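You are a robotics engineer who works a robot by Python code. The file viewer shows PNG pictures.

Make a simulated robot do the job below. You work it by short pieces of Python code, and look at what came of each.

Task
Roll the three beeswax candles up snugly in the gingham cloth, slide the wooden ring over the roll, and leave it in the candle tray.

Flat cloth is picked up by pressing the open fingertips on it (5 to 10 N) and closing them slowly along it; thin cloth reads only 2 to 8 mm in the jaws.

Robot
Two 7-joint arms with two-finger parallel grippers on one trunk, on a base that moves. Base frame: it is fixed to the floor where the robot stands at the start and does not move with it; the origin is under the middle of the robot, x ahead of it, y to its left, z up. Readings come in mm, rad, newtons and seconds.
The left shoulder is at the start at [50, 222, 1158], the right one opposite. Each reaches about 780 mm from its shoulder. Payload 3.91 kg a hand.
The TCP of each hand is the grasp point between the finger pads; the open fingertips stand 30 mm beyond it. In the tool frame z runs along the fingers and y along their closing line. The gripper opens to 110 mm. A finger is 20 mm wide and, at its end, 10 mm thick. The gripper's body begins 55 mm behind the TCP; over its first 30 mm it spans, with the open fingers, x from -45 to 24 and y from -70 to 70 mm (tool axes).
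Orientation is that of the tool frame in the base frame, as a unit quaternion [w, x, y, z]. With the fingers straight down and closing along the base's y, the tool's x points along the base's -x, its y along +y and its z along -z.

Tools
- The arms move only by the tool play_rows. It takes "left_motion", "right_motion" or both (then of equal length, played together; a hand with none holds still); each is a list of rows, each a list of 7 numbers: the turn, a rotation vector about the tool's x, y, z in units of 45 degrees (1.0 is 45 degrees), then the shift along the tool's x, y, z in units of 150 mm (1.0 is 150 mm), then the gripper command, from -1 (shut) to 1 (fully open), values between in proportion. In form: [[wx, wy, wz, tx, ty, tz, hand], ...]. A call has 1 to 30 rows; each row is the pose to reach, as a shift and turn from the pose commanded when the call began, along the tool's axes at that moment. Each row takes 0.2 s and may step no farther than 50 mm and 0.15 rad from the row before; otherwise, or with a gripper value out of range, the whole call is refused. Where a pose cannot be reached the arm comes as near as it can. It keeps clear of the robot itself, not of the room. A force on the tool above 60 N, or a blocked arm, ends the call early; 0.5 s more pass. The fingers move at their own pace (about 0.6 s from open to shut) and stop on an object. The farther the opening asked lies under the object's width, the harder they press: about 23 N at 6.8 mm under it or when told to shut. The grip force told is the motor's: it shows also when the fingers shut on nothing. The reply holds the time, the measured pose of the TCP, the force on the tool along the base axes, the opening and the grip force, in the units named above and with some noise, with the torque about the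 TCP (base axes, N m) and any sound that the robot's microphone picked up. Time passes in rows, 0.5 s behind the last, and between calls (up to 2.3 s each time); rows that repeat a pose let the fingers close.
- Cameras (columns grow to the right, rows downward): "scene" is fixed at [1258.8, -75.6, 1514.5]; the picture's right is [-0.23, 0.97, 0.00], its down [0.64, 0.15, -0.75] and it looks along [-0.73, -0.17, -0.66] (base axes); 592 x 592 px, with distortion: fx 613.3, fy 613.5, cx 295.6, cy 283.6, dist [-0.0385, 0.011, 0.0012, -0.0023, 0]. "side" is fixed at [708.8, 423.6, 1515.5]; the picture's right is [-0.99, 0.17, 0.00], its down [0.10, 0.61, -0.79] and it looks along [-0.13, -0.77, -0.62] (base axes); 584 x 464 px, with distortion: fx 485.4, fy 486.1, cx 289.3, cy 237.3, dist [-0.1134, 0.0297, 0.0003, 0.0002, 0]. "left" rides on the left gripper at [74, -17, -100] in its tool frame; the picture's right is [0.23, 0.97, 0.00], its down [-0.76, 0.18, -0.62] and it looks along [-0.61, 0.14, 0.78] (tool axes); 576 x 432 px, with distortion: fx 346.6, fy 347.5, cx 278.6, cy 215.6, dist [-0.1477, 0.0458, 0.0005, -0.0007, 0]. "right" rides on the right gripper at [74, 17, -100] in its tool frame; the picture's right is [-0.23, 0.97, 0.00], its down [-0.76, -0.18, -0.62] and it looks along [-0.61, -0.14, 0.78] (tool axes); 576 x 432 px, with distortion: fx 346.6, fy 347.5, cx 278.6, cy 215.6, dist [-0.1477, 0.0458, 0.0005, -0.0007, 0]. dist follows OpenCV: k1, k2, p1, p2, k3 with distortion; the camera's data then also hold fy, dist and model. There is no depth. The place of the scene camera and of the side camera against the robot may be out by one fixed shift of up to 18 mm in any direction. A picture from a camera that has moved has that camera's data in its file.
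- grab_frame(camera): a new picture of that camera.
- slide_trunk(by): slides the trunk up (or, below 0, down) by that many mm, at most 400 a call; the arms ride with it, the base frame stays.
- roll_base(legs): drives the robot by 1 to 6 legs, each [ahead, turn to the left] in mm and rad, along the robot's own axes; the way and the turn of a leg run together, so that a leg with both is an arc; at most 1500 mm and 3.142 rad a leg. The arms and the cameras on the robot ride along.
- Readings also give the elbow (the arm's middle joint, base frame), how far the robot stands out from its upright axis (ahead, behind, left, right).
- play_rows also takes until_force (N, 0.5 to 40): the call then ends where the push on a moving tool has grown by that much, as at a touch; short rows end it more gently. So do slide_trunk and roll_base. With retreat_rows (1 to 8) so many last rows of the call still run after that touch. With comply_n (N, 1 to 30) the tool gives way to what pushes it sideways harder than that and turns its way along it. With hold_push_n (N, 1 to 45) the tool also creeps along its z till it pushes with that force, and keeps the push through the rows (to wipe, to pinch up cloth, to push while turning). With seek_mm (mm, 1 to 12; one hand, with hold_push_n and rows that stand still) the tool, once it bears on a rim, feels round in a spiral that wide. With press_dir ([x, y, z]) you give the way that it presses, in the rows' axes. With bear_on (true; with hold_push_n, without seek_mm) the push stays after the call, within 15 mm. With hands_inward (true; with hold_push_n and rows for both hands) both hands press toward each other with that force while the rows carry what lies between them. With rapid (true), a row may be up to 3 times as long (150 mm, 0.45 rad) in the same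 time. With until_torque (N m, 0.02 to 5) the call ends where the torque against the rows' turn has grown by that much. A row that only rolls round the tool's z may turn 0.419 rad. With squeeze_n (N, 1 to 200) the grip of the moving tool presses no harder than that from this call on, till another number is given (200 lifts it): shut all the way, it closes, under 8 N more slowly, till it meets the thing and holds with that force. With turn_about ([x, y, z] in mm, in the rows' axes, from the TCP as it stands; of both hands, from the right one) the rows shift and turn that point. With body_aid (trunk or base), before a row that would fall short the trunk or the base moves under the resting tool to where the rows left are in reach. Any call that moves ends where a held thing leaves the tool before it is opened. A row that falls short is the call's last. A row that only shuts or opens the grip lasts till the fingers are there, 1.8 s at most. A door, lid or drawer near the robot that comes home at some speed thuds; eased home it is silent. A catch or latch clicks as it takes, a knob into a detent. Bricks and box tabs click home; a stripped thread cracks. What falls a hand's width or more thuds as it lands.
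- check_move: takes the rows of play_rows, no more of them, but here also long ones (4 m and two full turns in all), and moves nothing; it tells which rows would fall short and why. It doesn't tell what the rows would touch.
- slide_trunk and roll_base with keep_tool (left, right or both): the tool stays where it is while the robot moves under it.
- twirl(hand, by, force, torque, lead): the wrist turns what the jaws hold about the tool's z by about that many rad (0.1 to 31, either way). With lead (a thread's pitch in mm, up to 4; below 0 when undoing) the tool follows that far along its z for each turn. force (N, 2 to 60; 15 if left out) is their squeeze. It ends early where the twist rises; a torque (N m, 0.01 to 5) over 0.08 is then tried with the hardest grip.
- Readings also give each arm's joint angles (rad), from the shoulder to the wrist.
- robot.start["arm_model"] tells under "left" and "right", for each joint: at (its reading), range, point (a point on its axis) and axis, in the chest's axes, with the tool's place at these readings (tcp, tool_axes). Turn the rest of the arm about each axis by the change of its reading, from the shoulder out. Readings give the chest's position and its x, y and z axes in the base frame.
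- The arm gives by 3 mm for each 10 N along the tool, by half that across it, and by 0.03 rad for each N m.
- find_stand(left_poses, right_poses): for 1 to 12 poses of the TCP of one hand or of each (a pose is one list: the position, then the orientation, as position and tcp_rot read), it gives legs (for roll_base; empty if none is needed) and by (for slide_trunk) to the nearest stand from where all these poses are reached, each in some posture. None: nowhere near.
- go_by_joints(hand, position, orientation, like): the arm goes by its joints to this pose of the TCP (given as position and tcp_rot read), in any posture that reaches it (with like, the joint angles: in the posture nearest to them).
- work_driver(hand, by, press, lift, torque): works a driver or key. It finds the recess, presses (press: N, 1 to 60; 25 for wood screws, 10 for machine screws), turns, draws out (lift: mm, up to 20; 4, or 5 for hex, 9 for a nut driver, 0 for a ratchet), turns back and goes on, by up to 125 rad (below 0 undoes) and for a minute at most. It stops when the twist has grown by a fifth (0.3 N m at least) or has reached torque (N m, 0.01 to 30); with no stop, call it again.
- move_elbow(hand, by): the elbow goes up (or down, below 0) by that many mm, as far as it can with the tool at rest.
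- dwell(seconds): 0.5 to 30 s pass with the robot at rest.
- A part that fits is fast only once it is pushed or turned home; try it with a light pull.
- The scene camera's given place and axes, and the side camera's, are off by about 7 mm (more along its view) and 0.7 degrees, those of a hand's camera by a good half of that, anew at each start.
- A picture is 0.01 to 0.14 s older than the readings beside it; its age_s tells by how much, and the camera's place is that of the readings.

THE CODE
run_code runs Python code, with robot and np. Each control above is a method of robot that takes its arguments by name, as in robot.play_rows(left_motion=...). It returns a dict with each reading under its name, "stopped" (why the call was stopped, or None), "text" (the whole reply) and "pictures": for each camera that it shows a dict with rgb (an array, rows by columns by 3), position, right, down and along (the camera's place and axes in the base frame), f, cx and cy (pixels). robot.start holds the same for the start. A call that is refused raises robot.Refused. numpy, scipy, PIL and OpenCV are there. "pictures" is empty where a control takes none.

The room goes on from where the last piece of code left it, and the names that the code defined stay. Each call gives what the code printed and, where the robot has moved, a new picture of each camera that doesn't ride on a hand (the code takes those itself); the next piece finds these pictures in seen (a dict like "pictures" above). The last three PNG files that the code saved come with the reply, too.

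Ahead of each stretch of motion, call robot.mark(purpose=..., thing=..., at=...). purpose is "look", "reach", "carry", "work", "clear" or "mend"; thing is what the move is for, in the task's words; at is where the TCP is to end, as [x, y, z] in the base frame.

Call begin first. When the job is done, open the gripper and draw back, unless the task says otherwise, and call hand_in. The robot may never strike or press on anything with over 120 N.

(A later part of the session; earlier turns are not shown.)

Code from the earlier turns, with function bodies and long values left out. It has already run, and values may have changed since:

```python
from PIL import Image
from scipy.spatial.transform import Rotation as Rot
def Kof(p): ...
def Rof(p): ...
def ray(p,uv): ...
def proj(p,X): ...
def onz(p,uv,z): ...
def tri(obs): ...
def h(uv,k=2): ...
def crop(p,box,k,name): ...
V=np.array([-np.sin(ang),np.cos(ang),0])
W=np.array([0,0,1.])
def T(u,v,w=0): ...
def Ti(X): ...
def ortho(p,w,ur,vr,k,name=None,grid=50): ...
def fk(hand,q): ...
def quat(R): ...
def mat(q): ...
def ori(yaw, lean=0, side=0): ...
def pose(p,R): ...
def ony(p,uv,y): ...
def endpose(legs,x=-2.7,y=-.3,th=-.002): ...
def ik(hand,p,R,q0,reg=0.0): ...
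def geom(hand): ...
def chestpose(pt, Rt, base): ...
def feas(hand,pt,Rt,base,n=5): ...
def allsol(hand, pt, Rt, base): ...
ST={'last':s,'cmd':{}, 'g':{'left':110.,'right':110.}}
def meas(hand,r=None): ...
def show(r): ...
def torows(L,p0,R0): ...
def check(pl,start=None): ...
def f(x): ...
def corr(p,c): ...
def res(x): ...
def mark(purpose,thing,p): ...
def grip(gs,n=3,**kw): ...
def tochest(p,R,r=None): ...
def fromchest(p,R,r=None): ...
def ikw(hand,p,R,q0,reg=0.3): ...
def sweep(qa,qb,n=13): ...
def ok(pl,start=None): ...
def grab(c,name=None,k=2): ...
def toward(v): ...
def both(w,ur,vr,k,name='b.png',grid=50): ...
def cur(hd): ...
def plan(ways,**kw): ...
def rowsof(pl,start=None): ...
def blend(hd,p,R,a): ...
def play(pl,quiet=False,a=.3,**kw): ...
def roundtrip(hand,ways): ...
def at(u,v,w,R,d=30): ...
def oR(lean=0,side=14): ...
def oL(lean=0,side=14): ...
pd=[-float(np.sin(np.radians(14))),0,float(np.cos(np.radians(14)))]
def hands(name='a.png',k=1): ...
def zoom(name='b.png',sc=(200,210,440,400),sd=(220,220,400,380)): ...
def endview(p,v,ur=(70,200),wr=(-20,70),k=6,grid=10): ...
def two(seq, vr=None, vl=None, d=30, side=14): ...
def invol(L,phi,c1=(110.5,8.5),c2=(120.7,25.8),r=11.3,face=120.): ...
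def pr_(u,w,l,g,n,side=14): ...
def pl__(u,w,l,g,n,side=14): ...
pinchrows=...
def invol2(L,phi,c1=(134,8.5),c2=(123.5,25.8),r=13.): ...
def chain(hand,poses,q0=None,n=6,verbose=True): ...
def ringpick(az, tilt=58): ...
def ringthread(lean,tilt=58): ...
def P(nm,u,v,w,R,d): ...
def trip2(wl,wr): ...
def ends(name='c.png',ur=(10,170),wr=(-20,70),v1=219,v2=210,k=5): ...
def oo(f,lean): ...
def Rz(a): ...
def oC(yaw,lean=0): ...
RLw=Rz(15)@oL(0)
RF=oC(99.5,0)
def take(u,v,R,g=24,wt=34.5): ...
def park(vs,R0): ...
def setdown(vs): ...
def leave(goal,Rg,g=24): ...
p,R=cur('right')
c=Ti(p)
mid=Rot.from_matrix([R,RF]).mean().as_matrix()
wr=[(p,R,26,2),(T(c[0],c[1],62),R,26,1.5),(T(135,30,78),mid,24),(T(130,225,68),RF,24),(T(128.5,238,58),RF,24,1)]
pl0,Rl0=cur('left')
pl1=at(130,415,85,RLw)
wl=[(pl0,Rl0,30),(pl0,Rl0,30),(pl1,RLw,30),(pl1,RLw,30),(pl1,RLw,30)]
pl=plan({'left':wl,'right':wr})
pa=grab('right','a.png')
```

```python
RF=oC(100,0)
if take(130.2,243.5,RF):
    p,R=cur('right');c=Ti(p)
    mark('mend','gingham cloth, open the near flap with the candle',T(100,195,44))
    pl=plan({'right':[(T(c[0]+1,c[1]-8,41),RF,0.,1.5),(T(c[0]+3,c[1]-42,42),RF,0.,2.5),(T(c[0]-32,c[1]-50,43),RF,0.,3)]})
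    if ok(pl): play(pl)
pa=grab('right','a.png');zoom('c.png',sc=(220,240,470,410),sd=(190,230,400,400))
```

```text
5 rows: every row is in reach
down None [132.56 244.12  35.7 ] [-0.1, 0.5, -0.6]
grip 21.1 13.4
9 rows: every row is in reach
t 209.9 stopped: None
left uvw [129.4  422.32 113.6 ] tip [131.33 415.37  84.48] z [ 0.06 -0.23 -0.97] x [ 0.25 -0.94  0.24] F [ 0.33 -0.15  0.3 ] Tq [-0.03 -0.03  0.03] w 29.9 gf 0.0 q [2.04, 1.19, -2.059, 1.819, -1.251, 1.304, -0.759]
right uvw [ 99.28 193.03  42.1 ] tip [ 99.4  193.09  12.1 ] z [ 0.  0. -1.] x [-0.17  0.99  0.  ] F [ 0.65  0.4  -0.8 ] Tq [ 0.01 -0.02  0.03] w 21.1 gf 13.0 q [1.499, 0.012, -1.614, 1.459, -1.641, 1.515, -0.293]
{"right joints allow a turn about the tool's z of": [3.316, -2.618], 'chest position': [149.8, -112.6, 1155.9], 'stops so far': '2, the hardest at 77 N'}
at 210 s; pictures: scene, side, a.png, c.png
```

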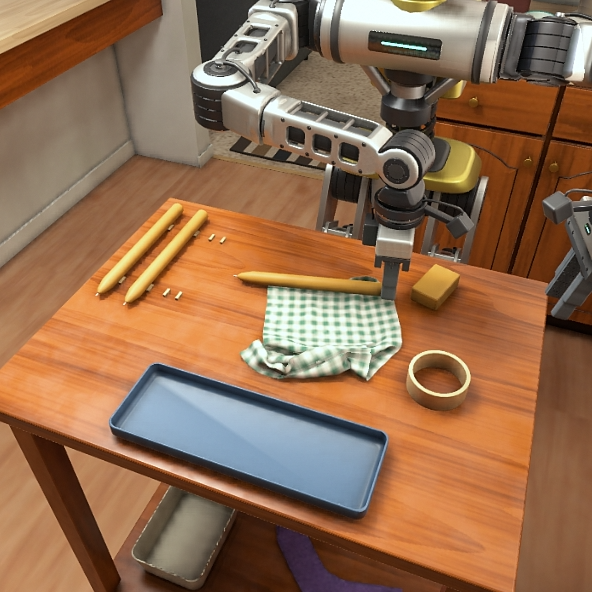

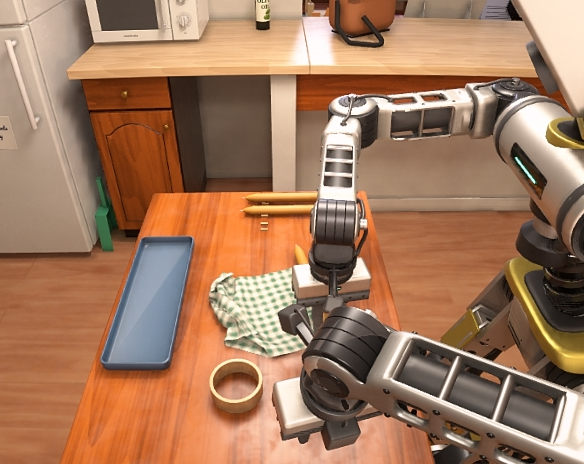

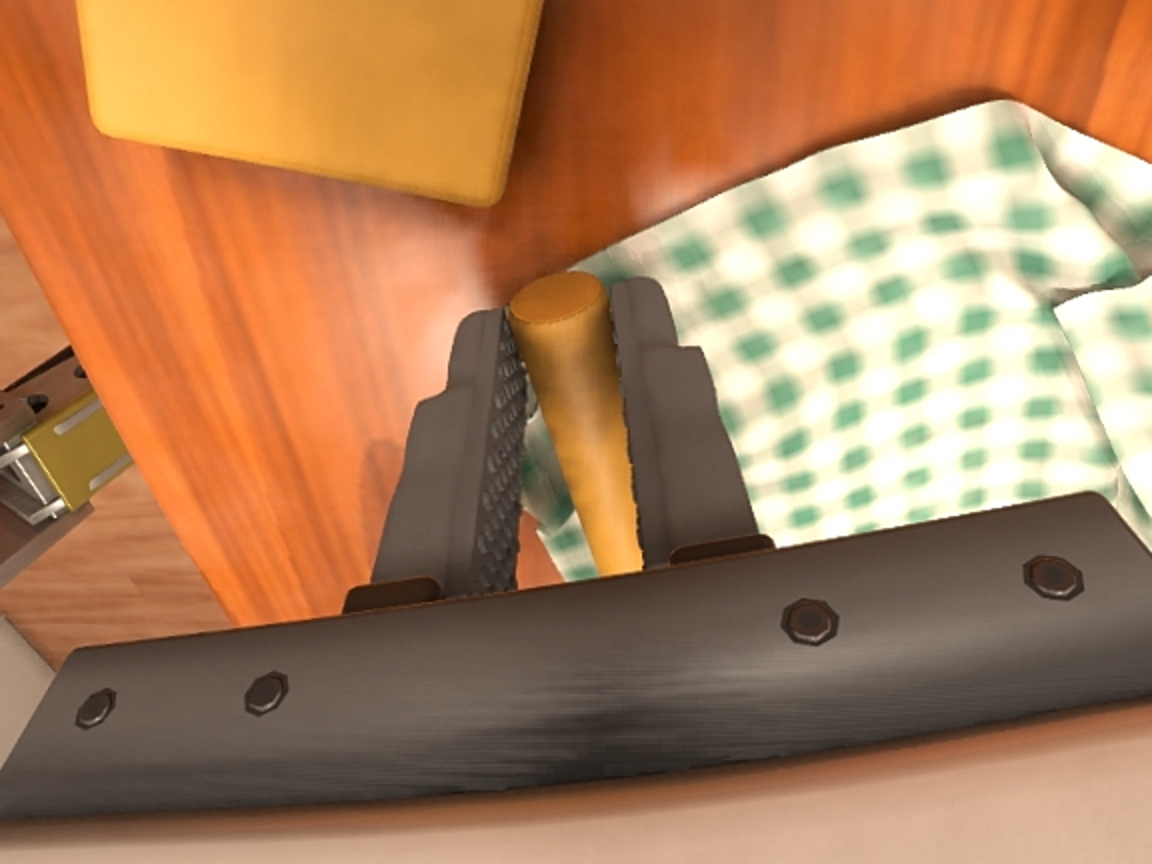

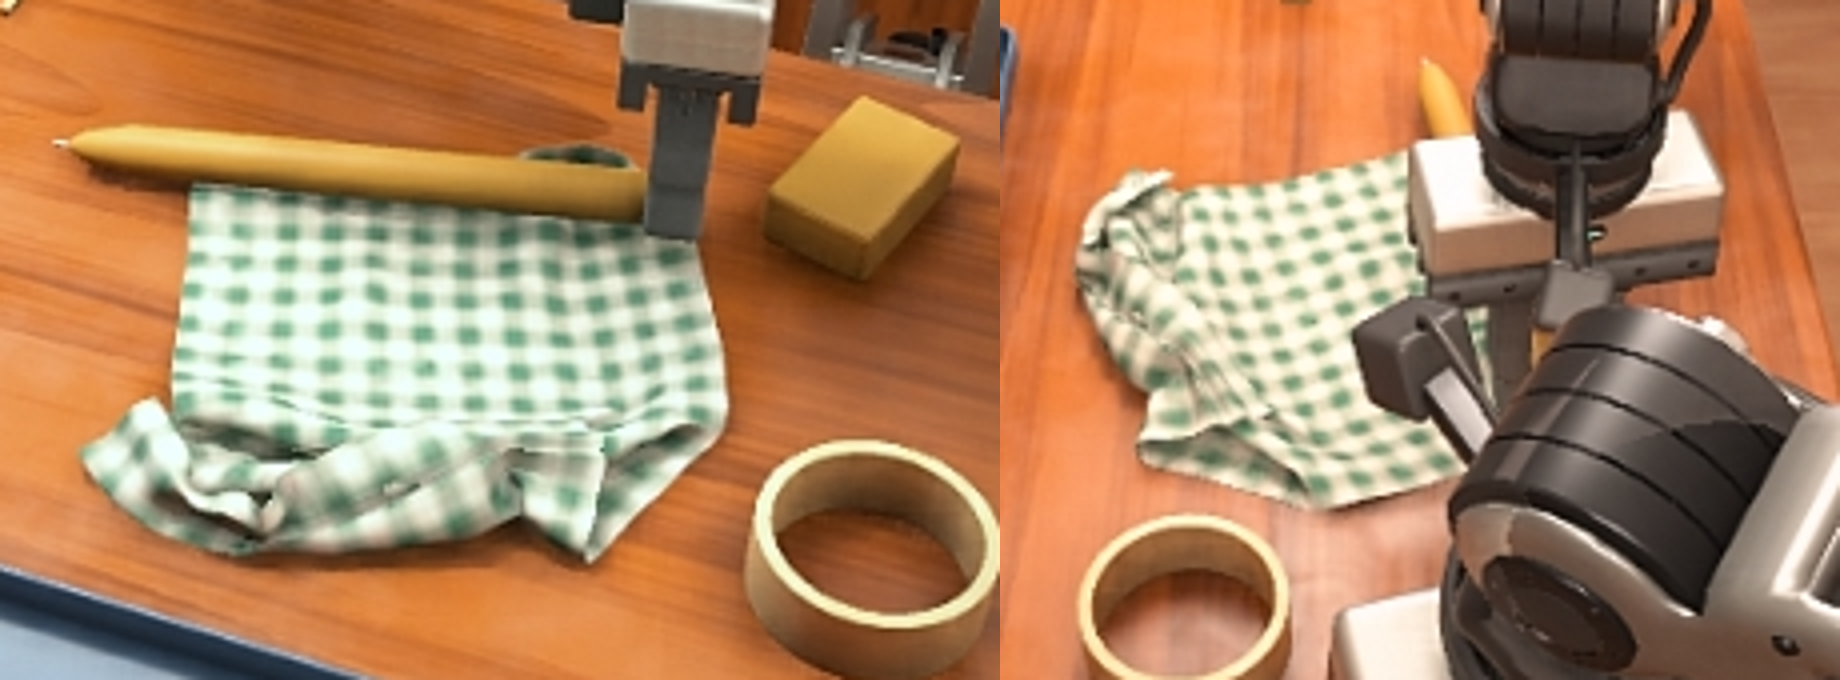

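```python
p,R=cur('right');c=Ti(p)
pl=plan({'right':[(T(c[0]+2,c[1]+1,39),RF,0.,1),(T(c[0]+2,c[1]+1,32),RF,0.,2)]},sm=1)
r=play(pl,quiet=True,until_force=2.5);print(r['stopped'],Ti(meas('right')[0]))
p,R=cur('right');ax=RF[:,0]
q=p-103*ax;cq=Ti(q)
mark('mend','last beeswax candle, regrip at its middle',q)
pl=plan({'right':[(p,RF,30,2.5),(T(*Ti(p)[:2],45),RF,30,1.5),(T(cq[0],cq[1],45),RF,28,4)]})
if ok(pl): play(pl)
pa=grab('right','a.png');ortho(pa,8.5,(50,190),(30,170),5,'b.png',25);zoom('c.png',sc=(220,240,470,410),sd=(190,230,400,400))
```

```text
stopped in row 4 (right hand): the force on the tool changed by as much as was asked; the commanded pose now lies on the row's line, as far along as the tool got [102.22 195.61  34.2 ]
10 rows: every row is in reach
t 216.8 stopped: None
left uvw [129.37 422.52 113.6 ] tip [131.3  415.57  84.48] z [ 0.06 -0.23 -0.97] x [ 0.25 -0.94  0.24] F [ 0.14 -0.28 -1.3 ] Tq [ 0.   -0.03  0.03] w 29.9 gf 0.1 q [2.04, 1.19, -2.059, 1.819, -1.253, 1.304, -0.759]
right uvw [120.13  94.16  44.9 ] tip [120.15  94.29  14.9 ] z [ 0.  0. -1.] x [-0.18  0.98  0.  ] F [-0.07 -0.21  0.3 ] Tq [-0.02 -0.01  0.01] w 28.6 gf 0.2 q [1.51, 0.326, -1.613, 1.669, -1.635, 1.511, -0.401]
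{"right joints allow a turn about the tool's z of": [3.316, -2.443], 'chest position': [149.8, -112.5, 1155.9], 'stops so far': '2, the hardest at 77 N'}
at 217 s; pictures: scene, side, a.png, b.png, c.png
```

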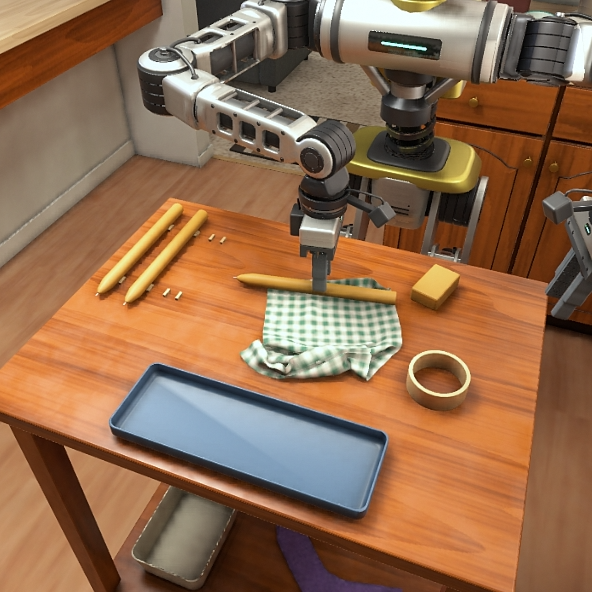

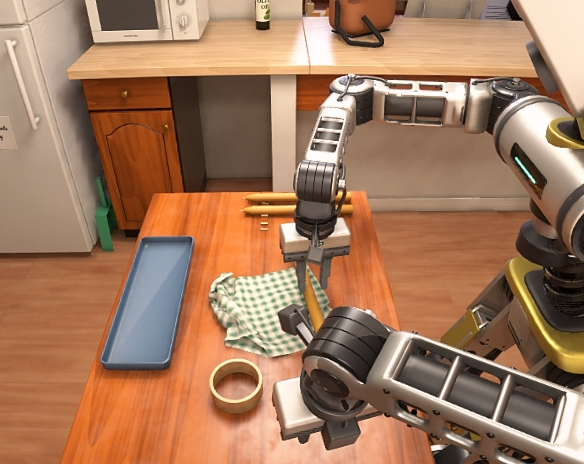

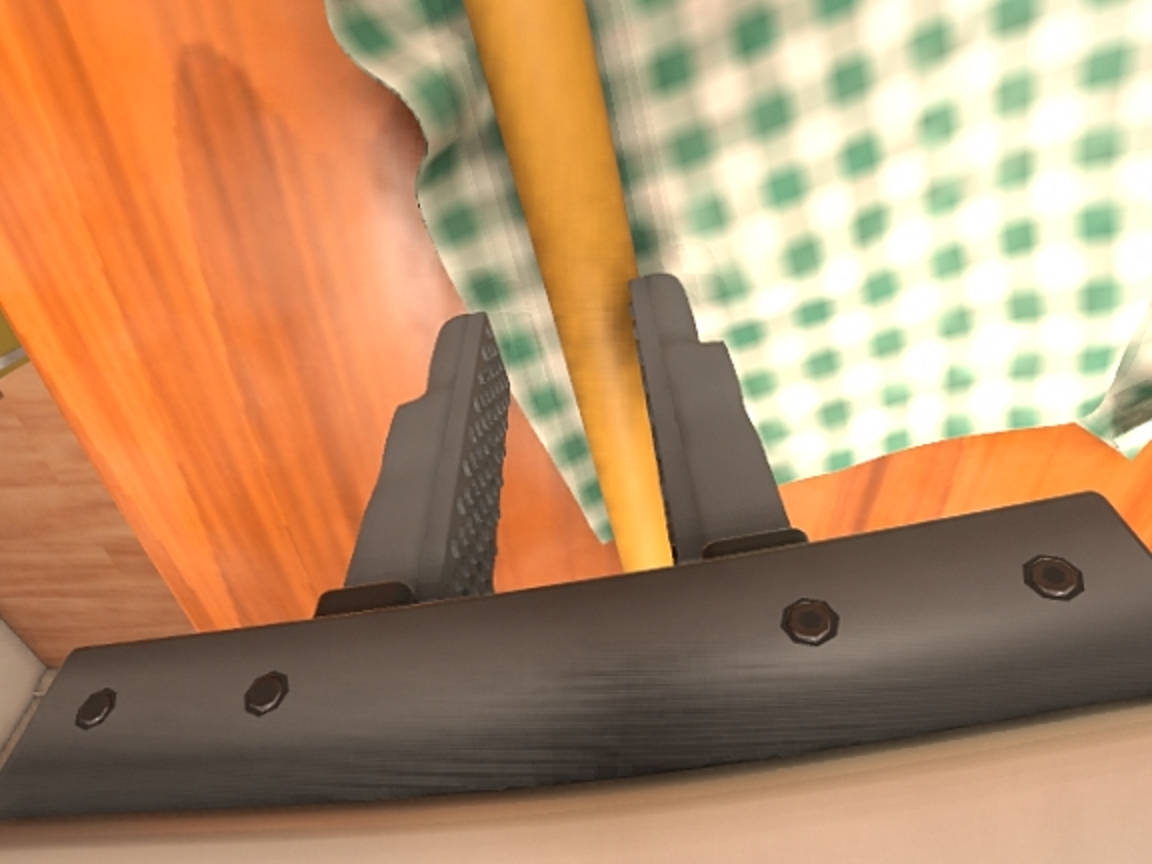

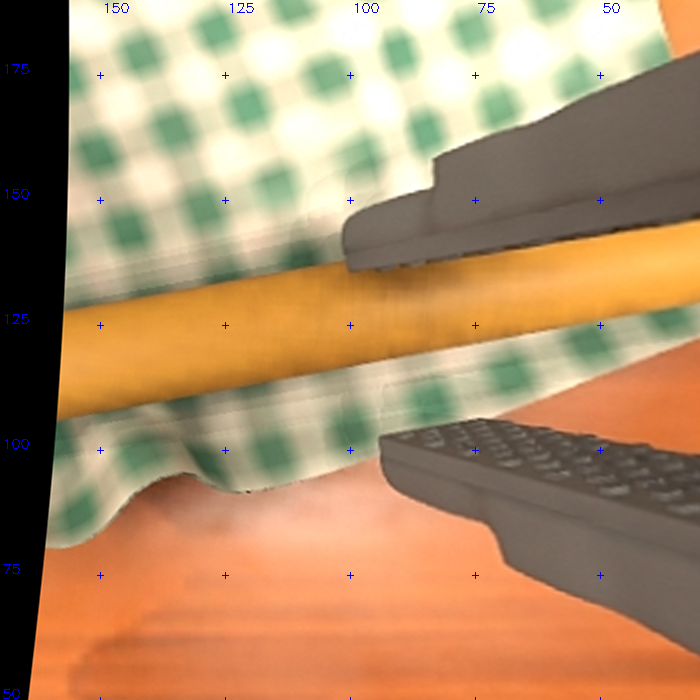

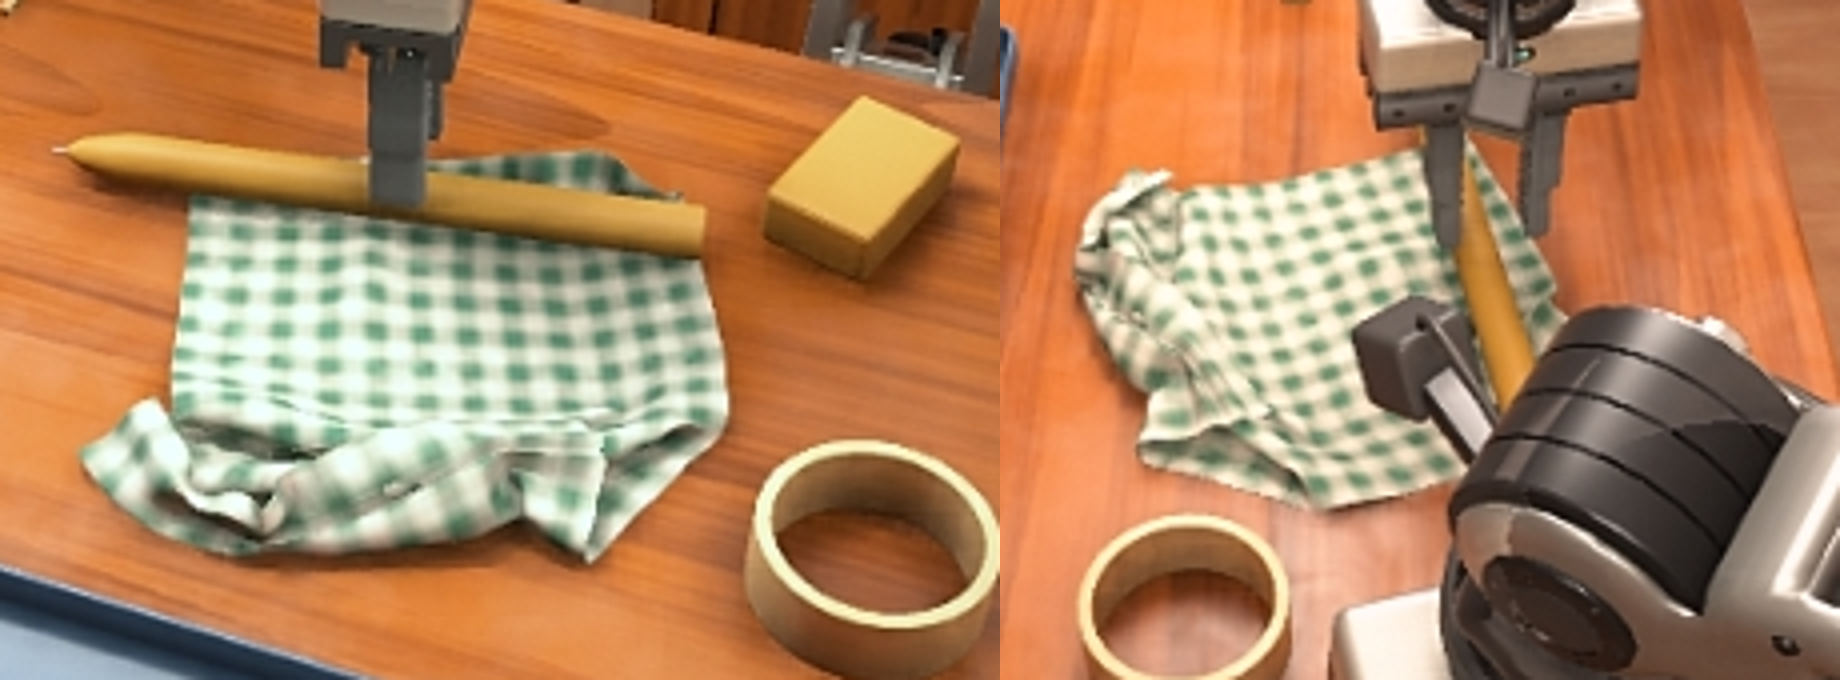

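```python
pl=plan({'right':[(T(126,95,43),RF,28,1),(T(127,95,34.5),RF,28,2)]},sm=1)
r=play(pl,quiet=True,until_force=7);print(r['stopped'],Ti(meas('right')[0]))
if not r['stopped']:
    r=robot.play_rows(right_motion=[[0,0,0,0,0,0,-1.]]*3,squeeze_n=15);ST['last']={**ST['last'],**r};ST['g']['right']=0.
    print('grip',r['right_width'],r['right_grasp_force'])
    if 18<r['right_width']<20.6:
        park(-110.8,RF);setdown(-110.8)
pa=grab('right');ortho(pa,3,(20,170),(-180,-50),4,'c.png',25);both(2,(40,320),(-20,290),2.5,'b.png',25)
```

```text
None [126.95  94.5   34.  ]
grip 19.5 14.2
18 rows: every row is in reach
t 223.1 stopped: None
left uvw [129.4  422.32 113.3 ] tip [131.25 415.35  84.18] z [ 0.06 -0.23 -0.97] x [ 0.25 -0.94  0.24] F [-0.09  0.59  0.4 ] Tq [0.   0.   0.02] w 29.9 gf 0.1 q [2.035, 1.19, -2.061, 1.82, -1.255, 1.297, -0.759]
right uvw [ 129.56 -112.22   46.3 ] tip [ 129.51 -112.35   16.3 ] z [-0. -0. -1.] x [-1.  0.  0.] F [-0.06  0.4  -0.9 ] Tq [ 0.   -0.01  0.  ] w 19.5 gf 13.8 q [1.492, 0.92, -1.597, 1.854, -1.642, 1.503, -2.204]
{"right joints allow a turn about the tool's z of": [5.236, -0.698], 'chest position': [149.8, -111.9, 1158.6], 'stops so far': '2, the hardest at 77 N'}
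set stopped in row 5 (right hand): the force on the tool changed by as much as was asked; the commanded pose now lies on the row's line, as far along as the tool got [ 128.8  -111.84   35.  ] [-0.3, -1.0, -0.8]
at 225 s; pictures: scene, side, c.png, b.png
```

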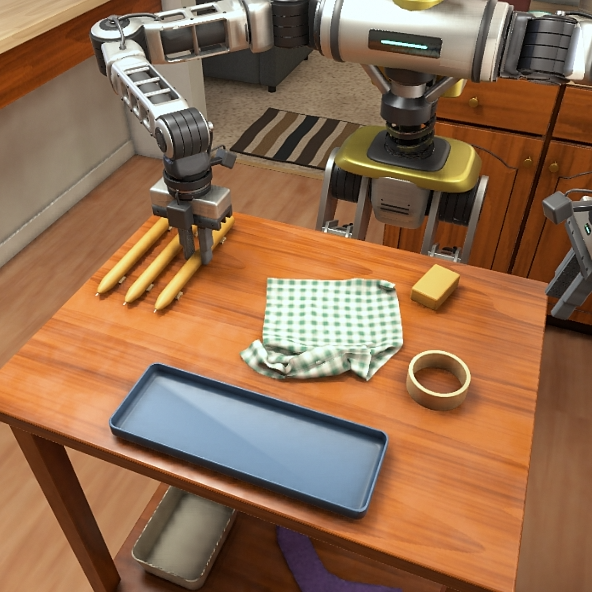

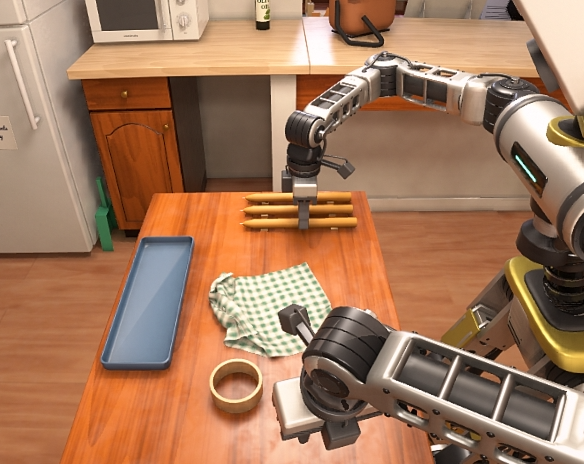

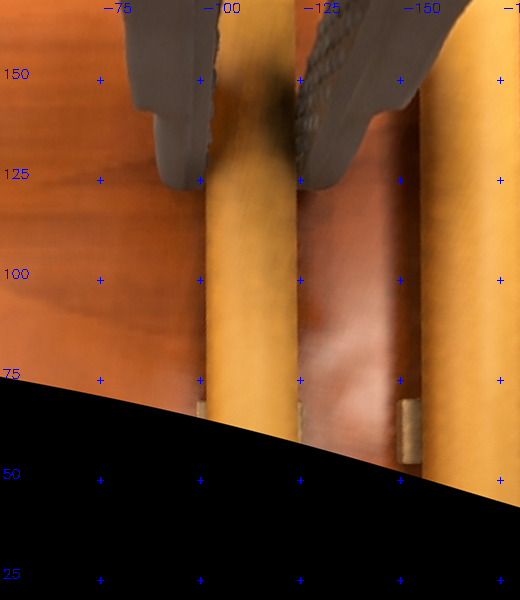

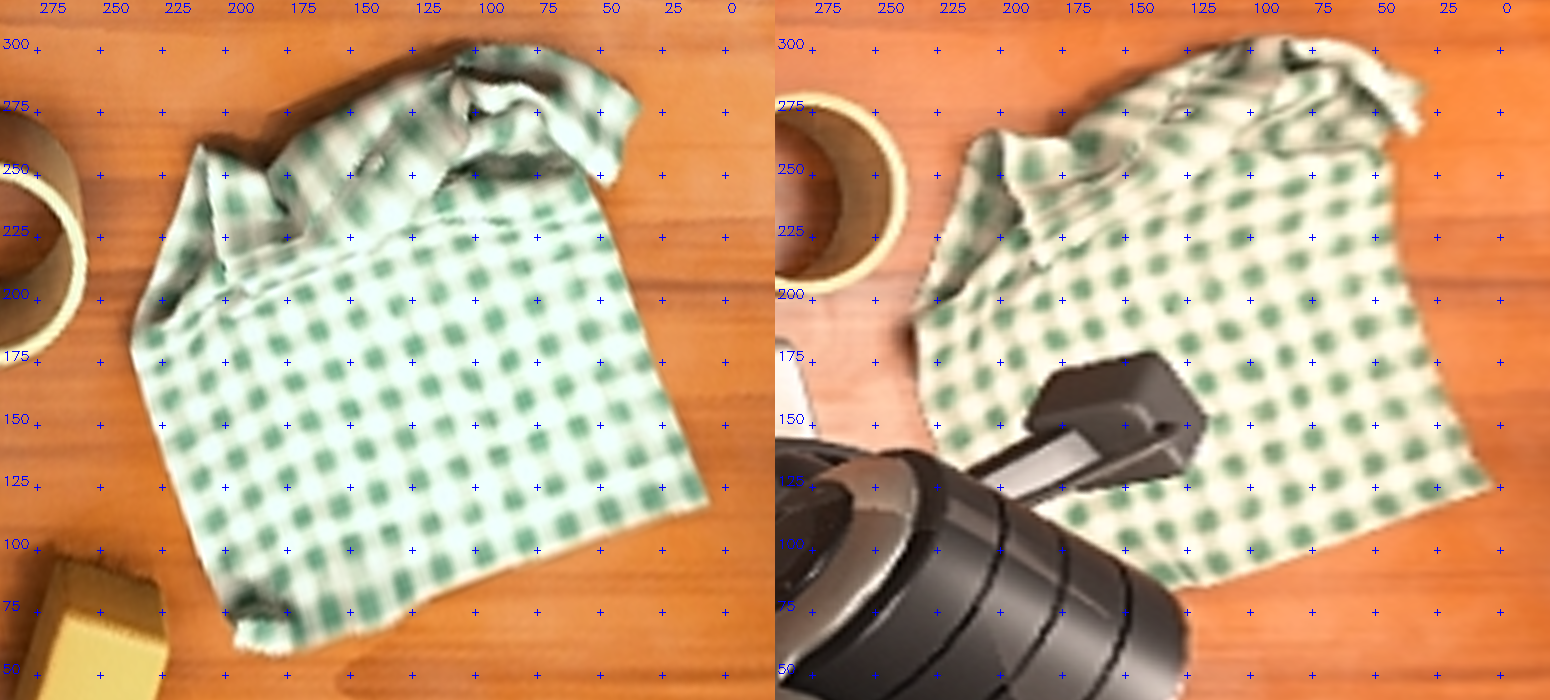

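```python
def edge(mu,mv,w,yaw,lean=0,half=80,side=14,d=30,lat=0):
    Q=Rz(yaw);e=Q@V;c=T(mu,mv,w)
    Rr_=Q@oR(lean,side);Rl_=Q@oL(lean,side)
    return (c-half*e-d*Rr_[:,2],Rr_),(c+half*e-d*Rl_[:,2],Rl_)
(pr_,Rr_),(pl__,Rl_)=edge(112,112,30,19)
p,R=cur('right');c=Ti(p);mid=Rot.from_matrix([R,Rr_]).mean().as_matrix()
wr=[(p,R,26,2),(T(c[0],c[1],66),R,26,1.5),(T(135,-30,80),mid,30),(pr_+12*W,Rr_,30),(pr_,Rr_,30,1)]
pl0,Rl0=cur('left')
wl=[(pl0,Rl0,30),(pl0-30*V,Rl0,30),(T(105,280,95),Rl_,30),(pl__+20*W+5*V,Rl_,30),(pl__,Rl_,30)]
mark('reach','gingham cloth, near edge',pr_)
pl=plan({'left':wl,'right':wr})
if ok(pl): play(pl)
pa,pb=hands(k=1.4)
Image.fromarray(np.hstack([ortho(pb,-2,(30,170),(120,250),5,None,25),ortho(pa,-2,(70,210),(-20,110),5,None,25)])).save('b.png')
```

```text
17 rows: every row is in reach
t 228.5 stopped: None
left uvw [ 84.27 194.56  59.4 ] tip [ 86.63 187.85  30.25] z [ 0.08 -0.22 -0.97] x [ 0.32 -0.92  0.24] F [0.4  0.06 0.2 ] Tq [0. 0. 0.] w 29.9 gf 0.0 q [1.895, 0.616, -2.049, 2.056, -1.497, 0.96, 0.136]
right uvw [140.66  31.36  60.8 ] tip [138.4   38.34  31.71] z [-0.08  0.23 -0.97] x [-0.32  0.92  0.24] F [-0.21  0.07  0.6 ] Tq [0.02 0.02 0.03] w 30.0 gf 0.0 q [1.449, 0.606, -1.506, 1.696, -1.492, 1.407, -0.834]
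{"left joints allow a turn about the tool's z of": [3.142, -3.142], "right joints allow a turn about the tool's z of": [3.84, -2.094], 'chest position': [149.8, -111.9, 1158.9], 'stops so far': '2, the hardest at 77 N'}
at 228 s; pictures: scene, side, a.png, b.png
```

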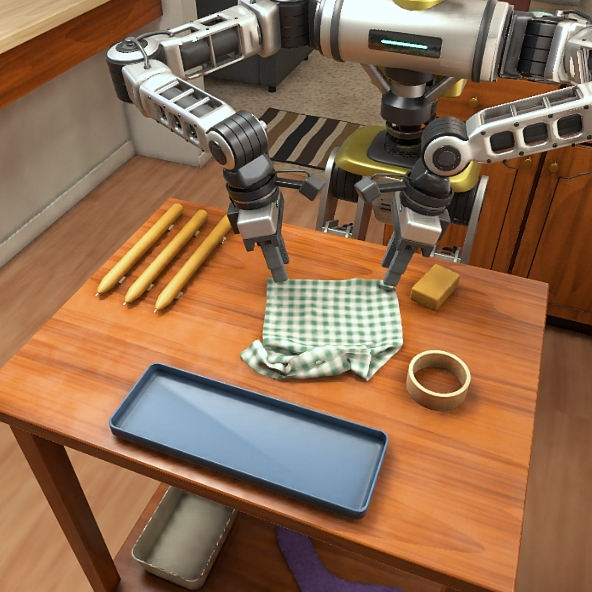

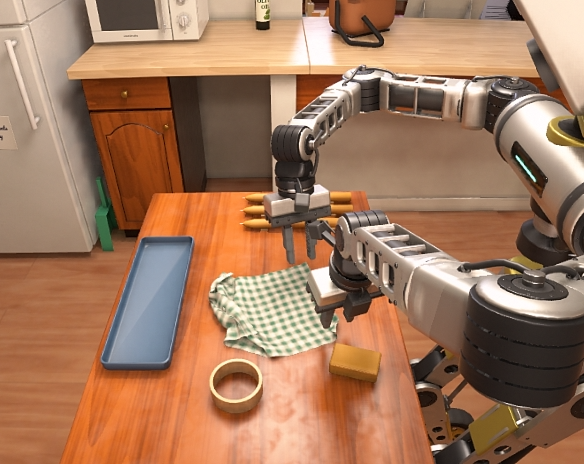

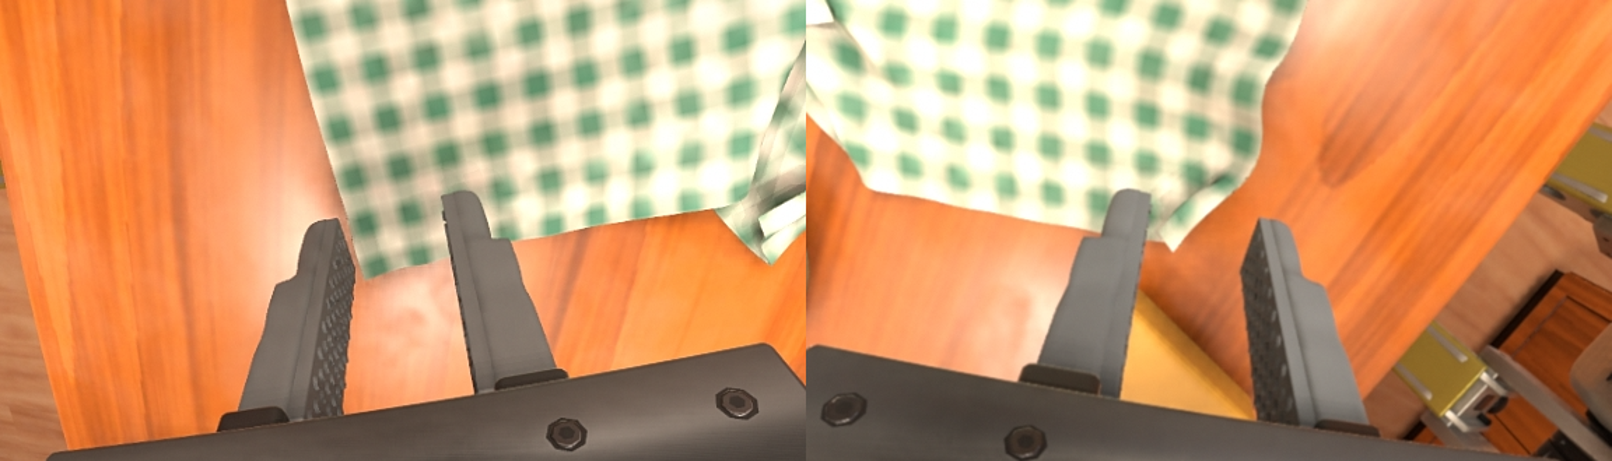

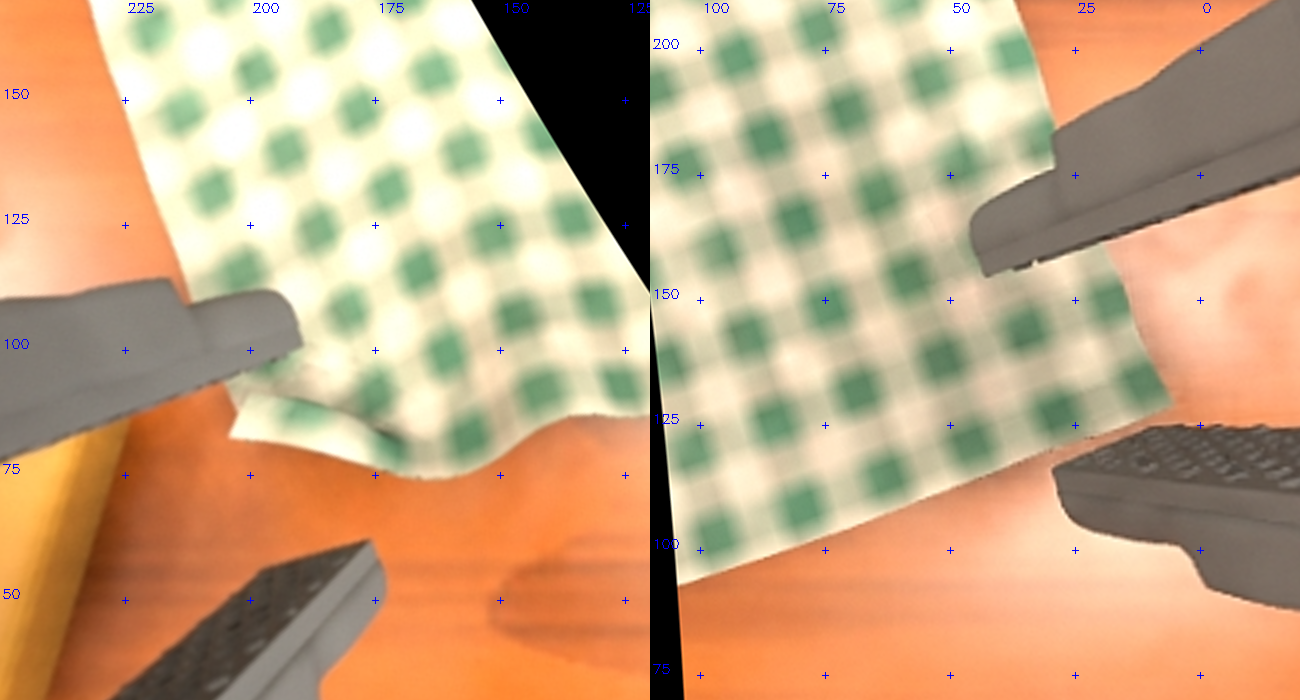

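```python
Q=Rz(20.4);Rr_=Q@oR(0);Rl_=Q@oL(0)
wl=[(at(110,196.5,20,Rl_),Rl_,30,1.5),(at(114,198,3.5,Rl_),Rl_,30,2),(at(85.5,187,3,Rl_),Rl_,30,4)]
wr=[(at(140,38,24,Rr_),Rr_,30),(at(142.3,37.5,12,Rr_),Rr_,30),(at(142.3,37.5,4.5,Rr_),Rr_,30)]
pl=plan({'left':wl,'right':wr})
if ok(pl): play(pl)
pa,pb=hands(k=1.4)
Image.fromarray(np.hstack([ortho(pb,-2,(30,170),(120,250),5,None,25),ortho(pa,-2,(70,210),(-20,110),5,None,25)])).save('b.png')
```

```text
10 rows: every row is in reach
t 230.7 stopped: None
left uvw [ 84.23 194.15  31.  ] tip [ 86.79 187.46   1.87] z [ 0.09 -0.22 -0.97] x [ 0.34 -0.91  0.24] F [ 0.87 -0.37 -0.8 ] Tq [ 0.   -0.02  0.  ] w 29.9 gf 0.0 q [1.848, 0.599, -2.094, 2.044, -1.573, 0.909, 0.185]
right uvw [145.89  31.56  35.4 ] tip [143.33  38.38   6.3 ] z [-0.09  0.23 -0.97] x [-0.34  0.91  0.24] F [ 0.08 -0.49  1.2 ] Tq [ 0.01 -0.03  0.  ] w 30.0 gf 0.1 q [1.429, 0.585, -1.555, 1.648, -1.503, 1.36, -0.888]
{"left joints allow a turn about the tool's z of": [3.142, -2.793], "right joints allow a turn about the tool's z of": [3.84, -2.094], 'chest position': [148.9, -111.0, 1157.2], 'stops so far': '2, the hardest at 77 N'}
at 231 s; pictures: scene, side, a.png, b.png
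```

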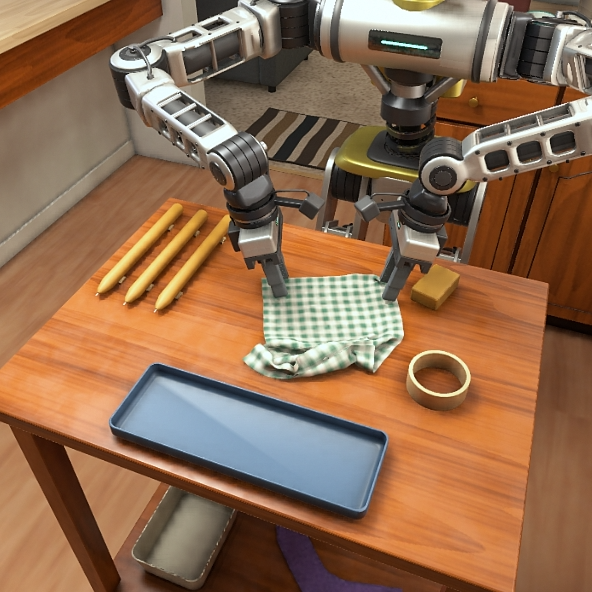

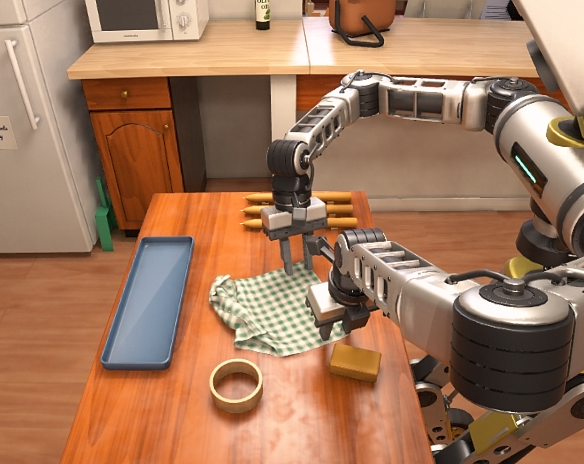

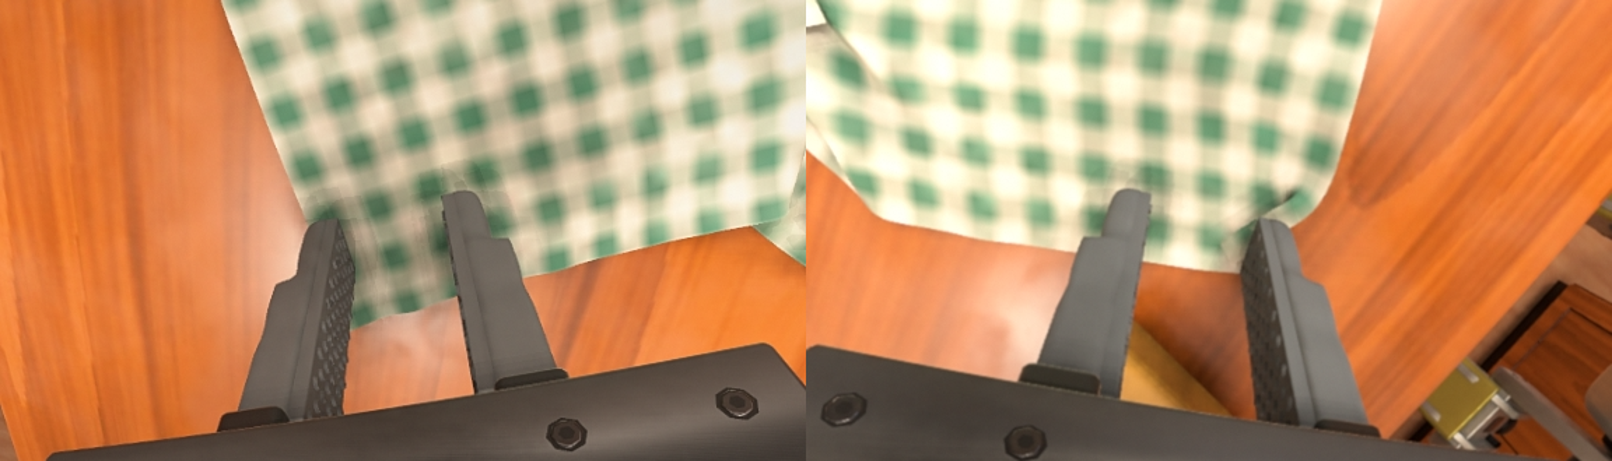

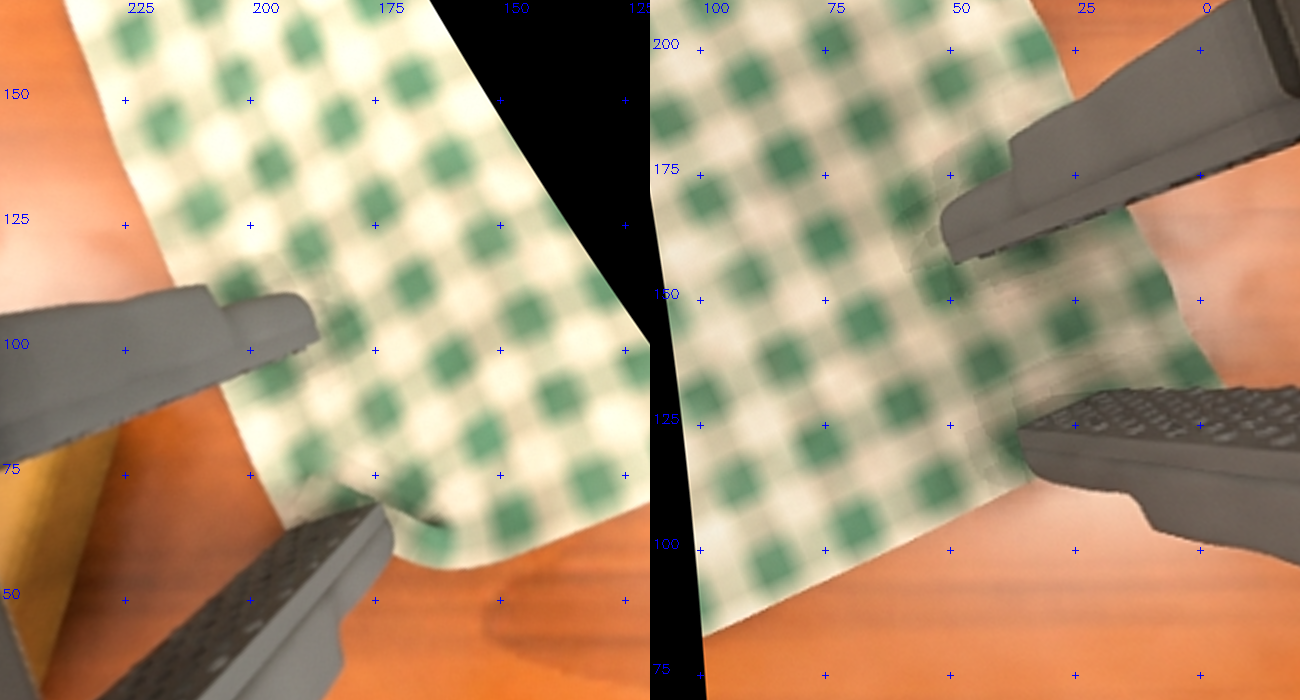

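```python
Rr_=Rz(22)@oR(0)
pl=plan({'right':[(at(149,24,5,Rr_),Rr_,30,1.5),(at(149,24,3,Rr_),Rr_,30,1)]},sm=1)
play(pl,quiet=True)
def pinch2(sr,sl,F=6):
    r=robot.play_rows(right_motion=pinchrows(sr),left_motion=pinchrows(sl),hold_push_n=F,press_dir=pd,squeeze_n=200)
    ST['last']={**ST['last'],**r}
    for hd in('left','right'):
        ST['g'][hd]=0.;p,Rm=meas(hd);ST['C'][hd]=(p-2*W,Rm)
    show(r)
pinch2(1,-1)
pa,pb=hands(k=1.4);zoom('b.png',sc=(220,240,470,410),sd=(190,230,400,400))
```

```text
t 234.8 stopped: None
left uvw [ 97.84 200.4   29.  ] tip [100.49 193.52  -0.08] z [ 0.09 -0.23 -0.97] x [ 0.33 -0.91  0.25] F [-1.18  0.42  5.4 ] Tq [-0.01  0.05  0.  ] w 2.2 gf 10.3 q [1.829, 0.607, -2.087, 1.99, -1.552, 0.906, 0.117]
right uvw [165.27  22.71  29.2 ] tip [162.57  29.52   0.11] z [-0.09  0.23 -0.97] x [-0.36  0.9   0.24] F [-0.97 -0.25  5.3 ] Tq [-0.07  0.05  0.  ] w 1.8 gf 13.1 q [1.417, 0.56, -1.548, 1.539, -1.492, 1.37, -1.0]
{"left joints allow a turn about the tool's z of": [2.967, -2.967], "right joints allow a turn about the tool's z of": [4.014, -1.92], 'chest position': [148.1, -110.8, 1156.9], 'stops so far': '2, the hardest at 77 N'}
at 235 s; pictures: scene, side, a.png, b.png
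```

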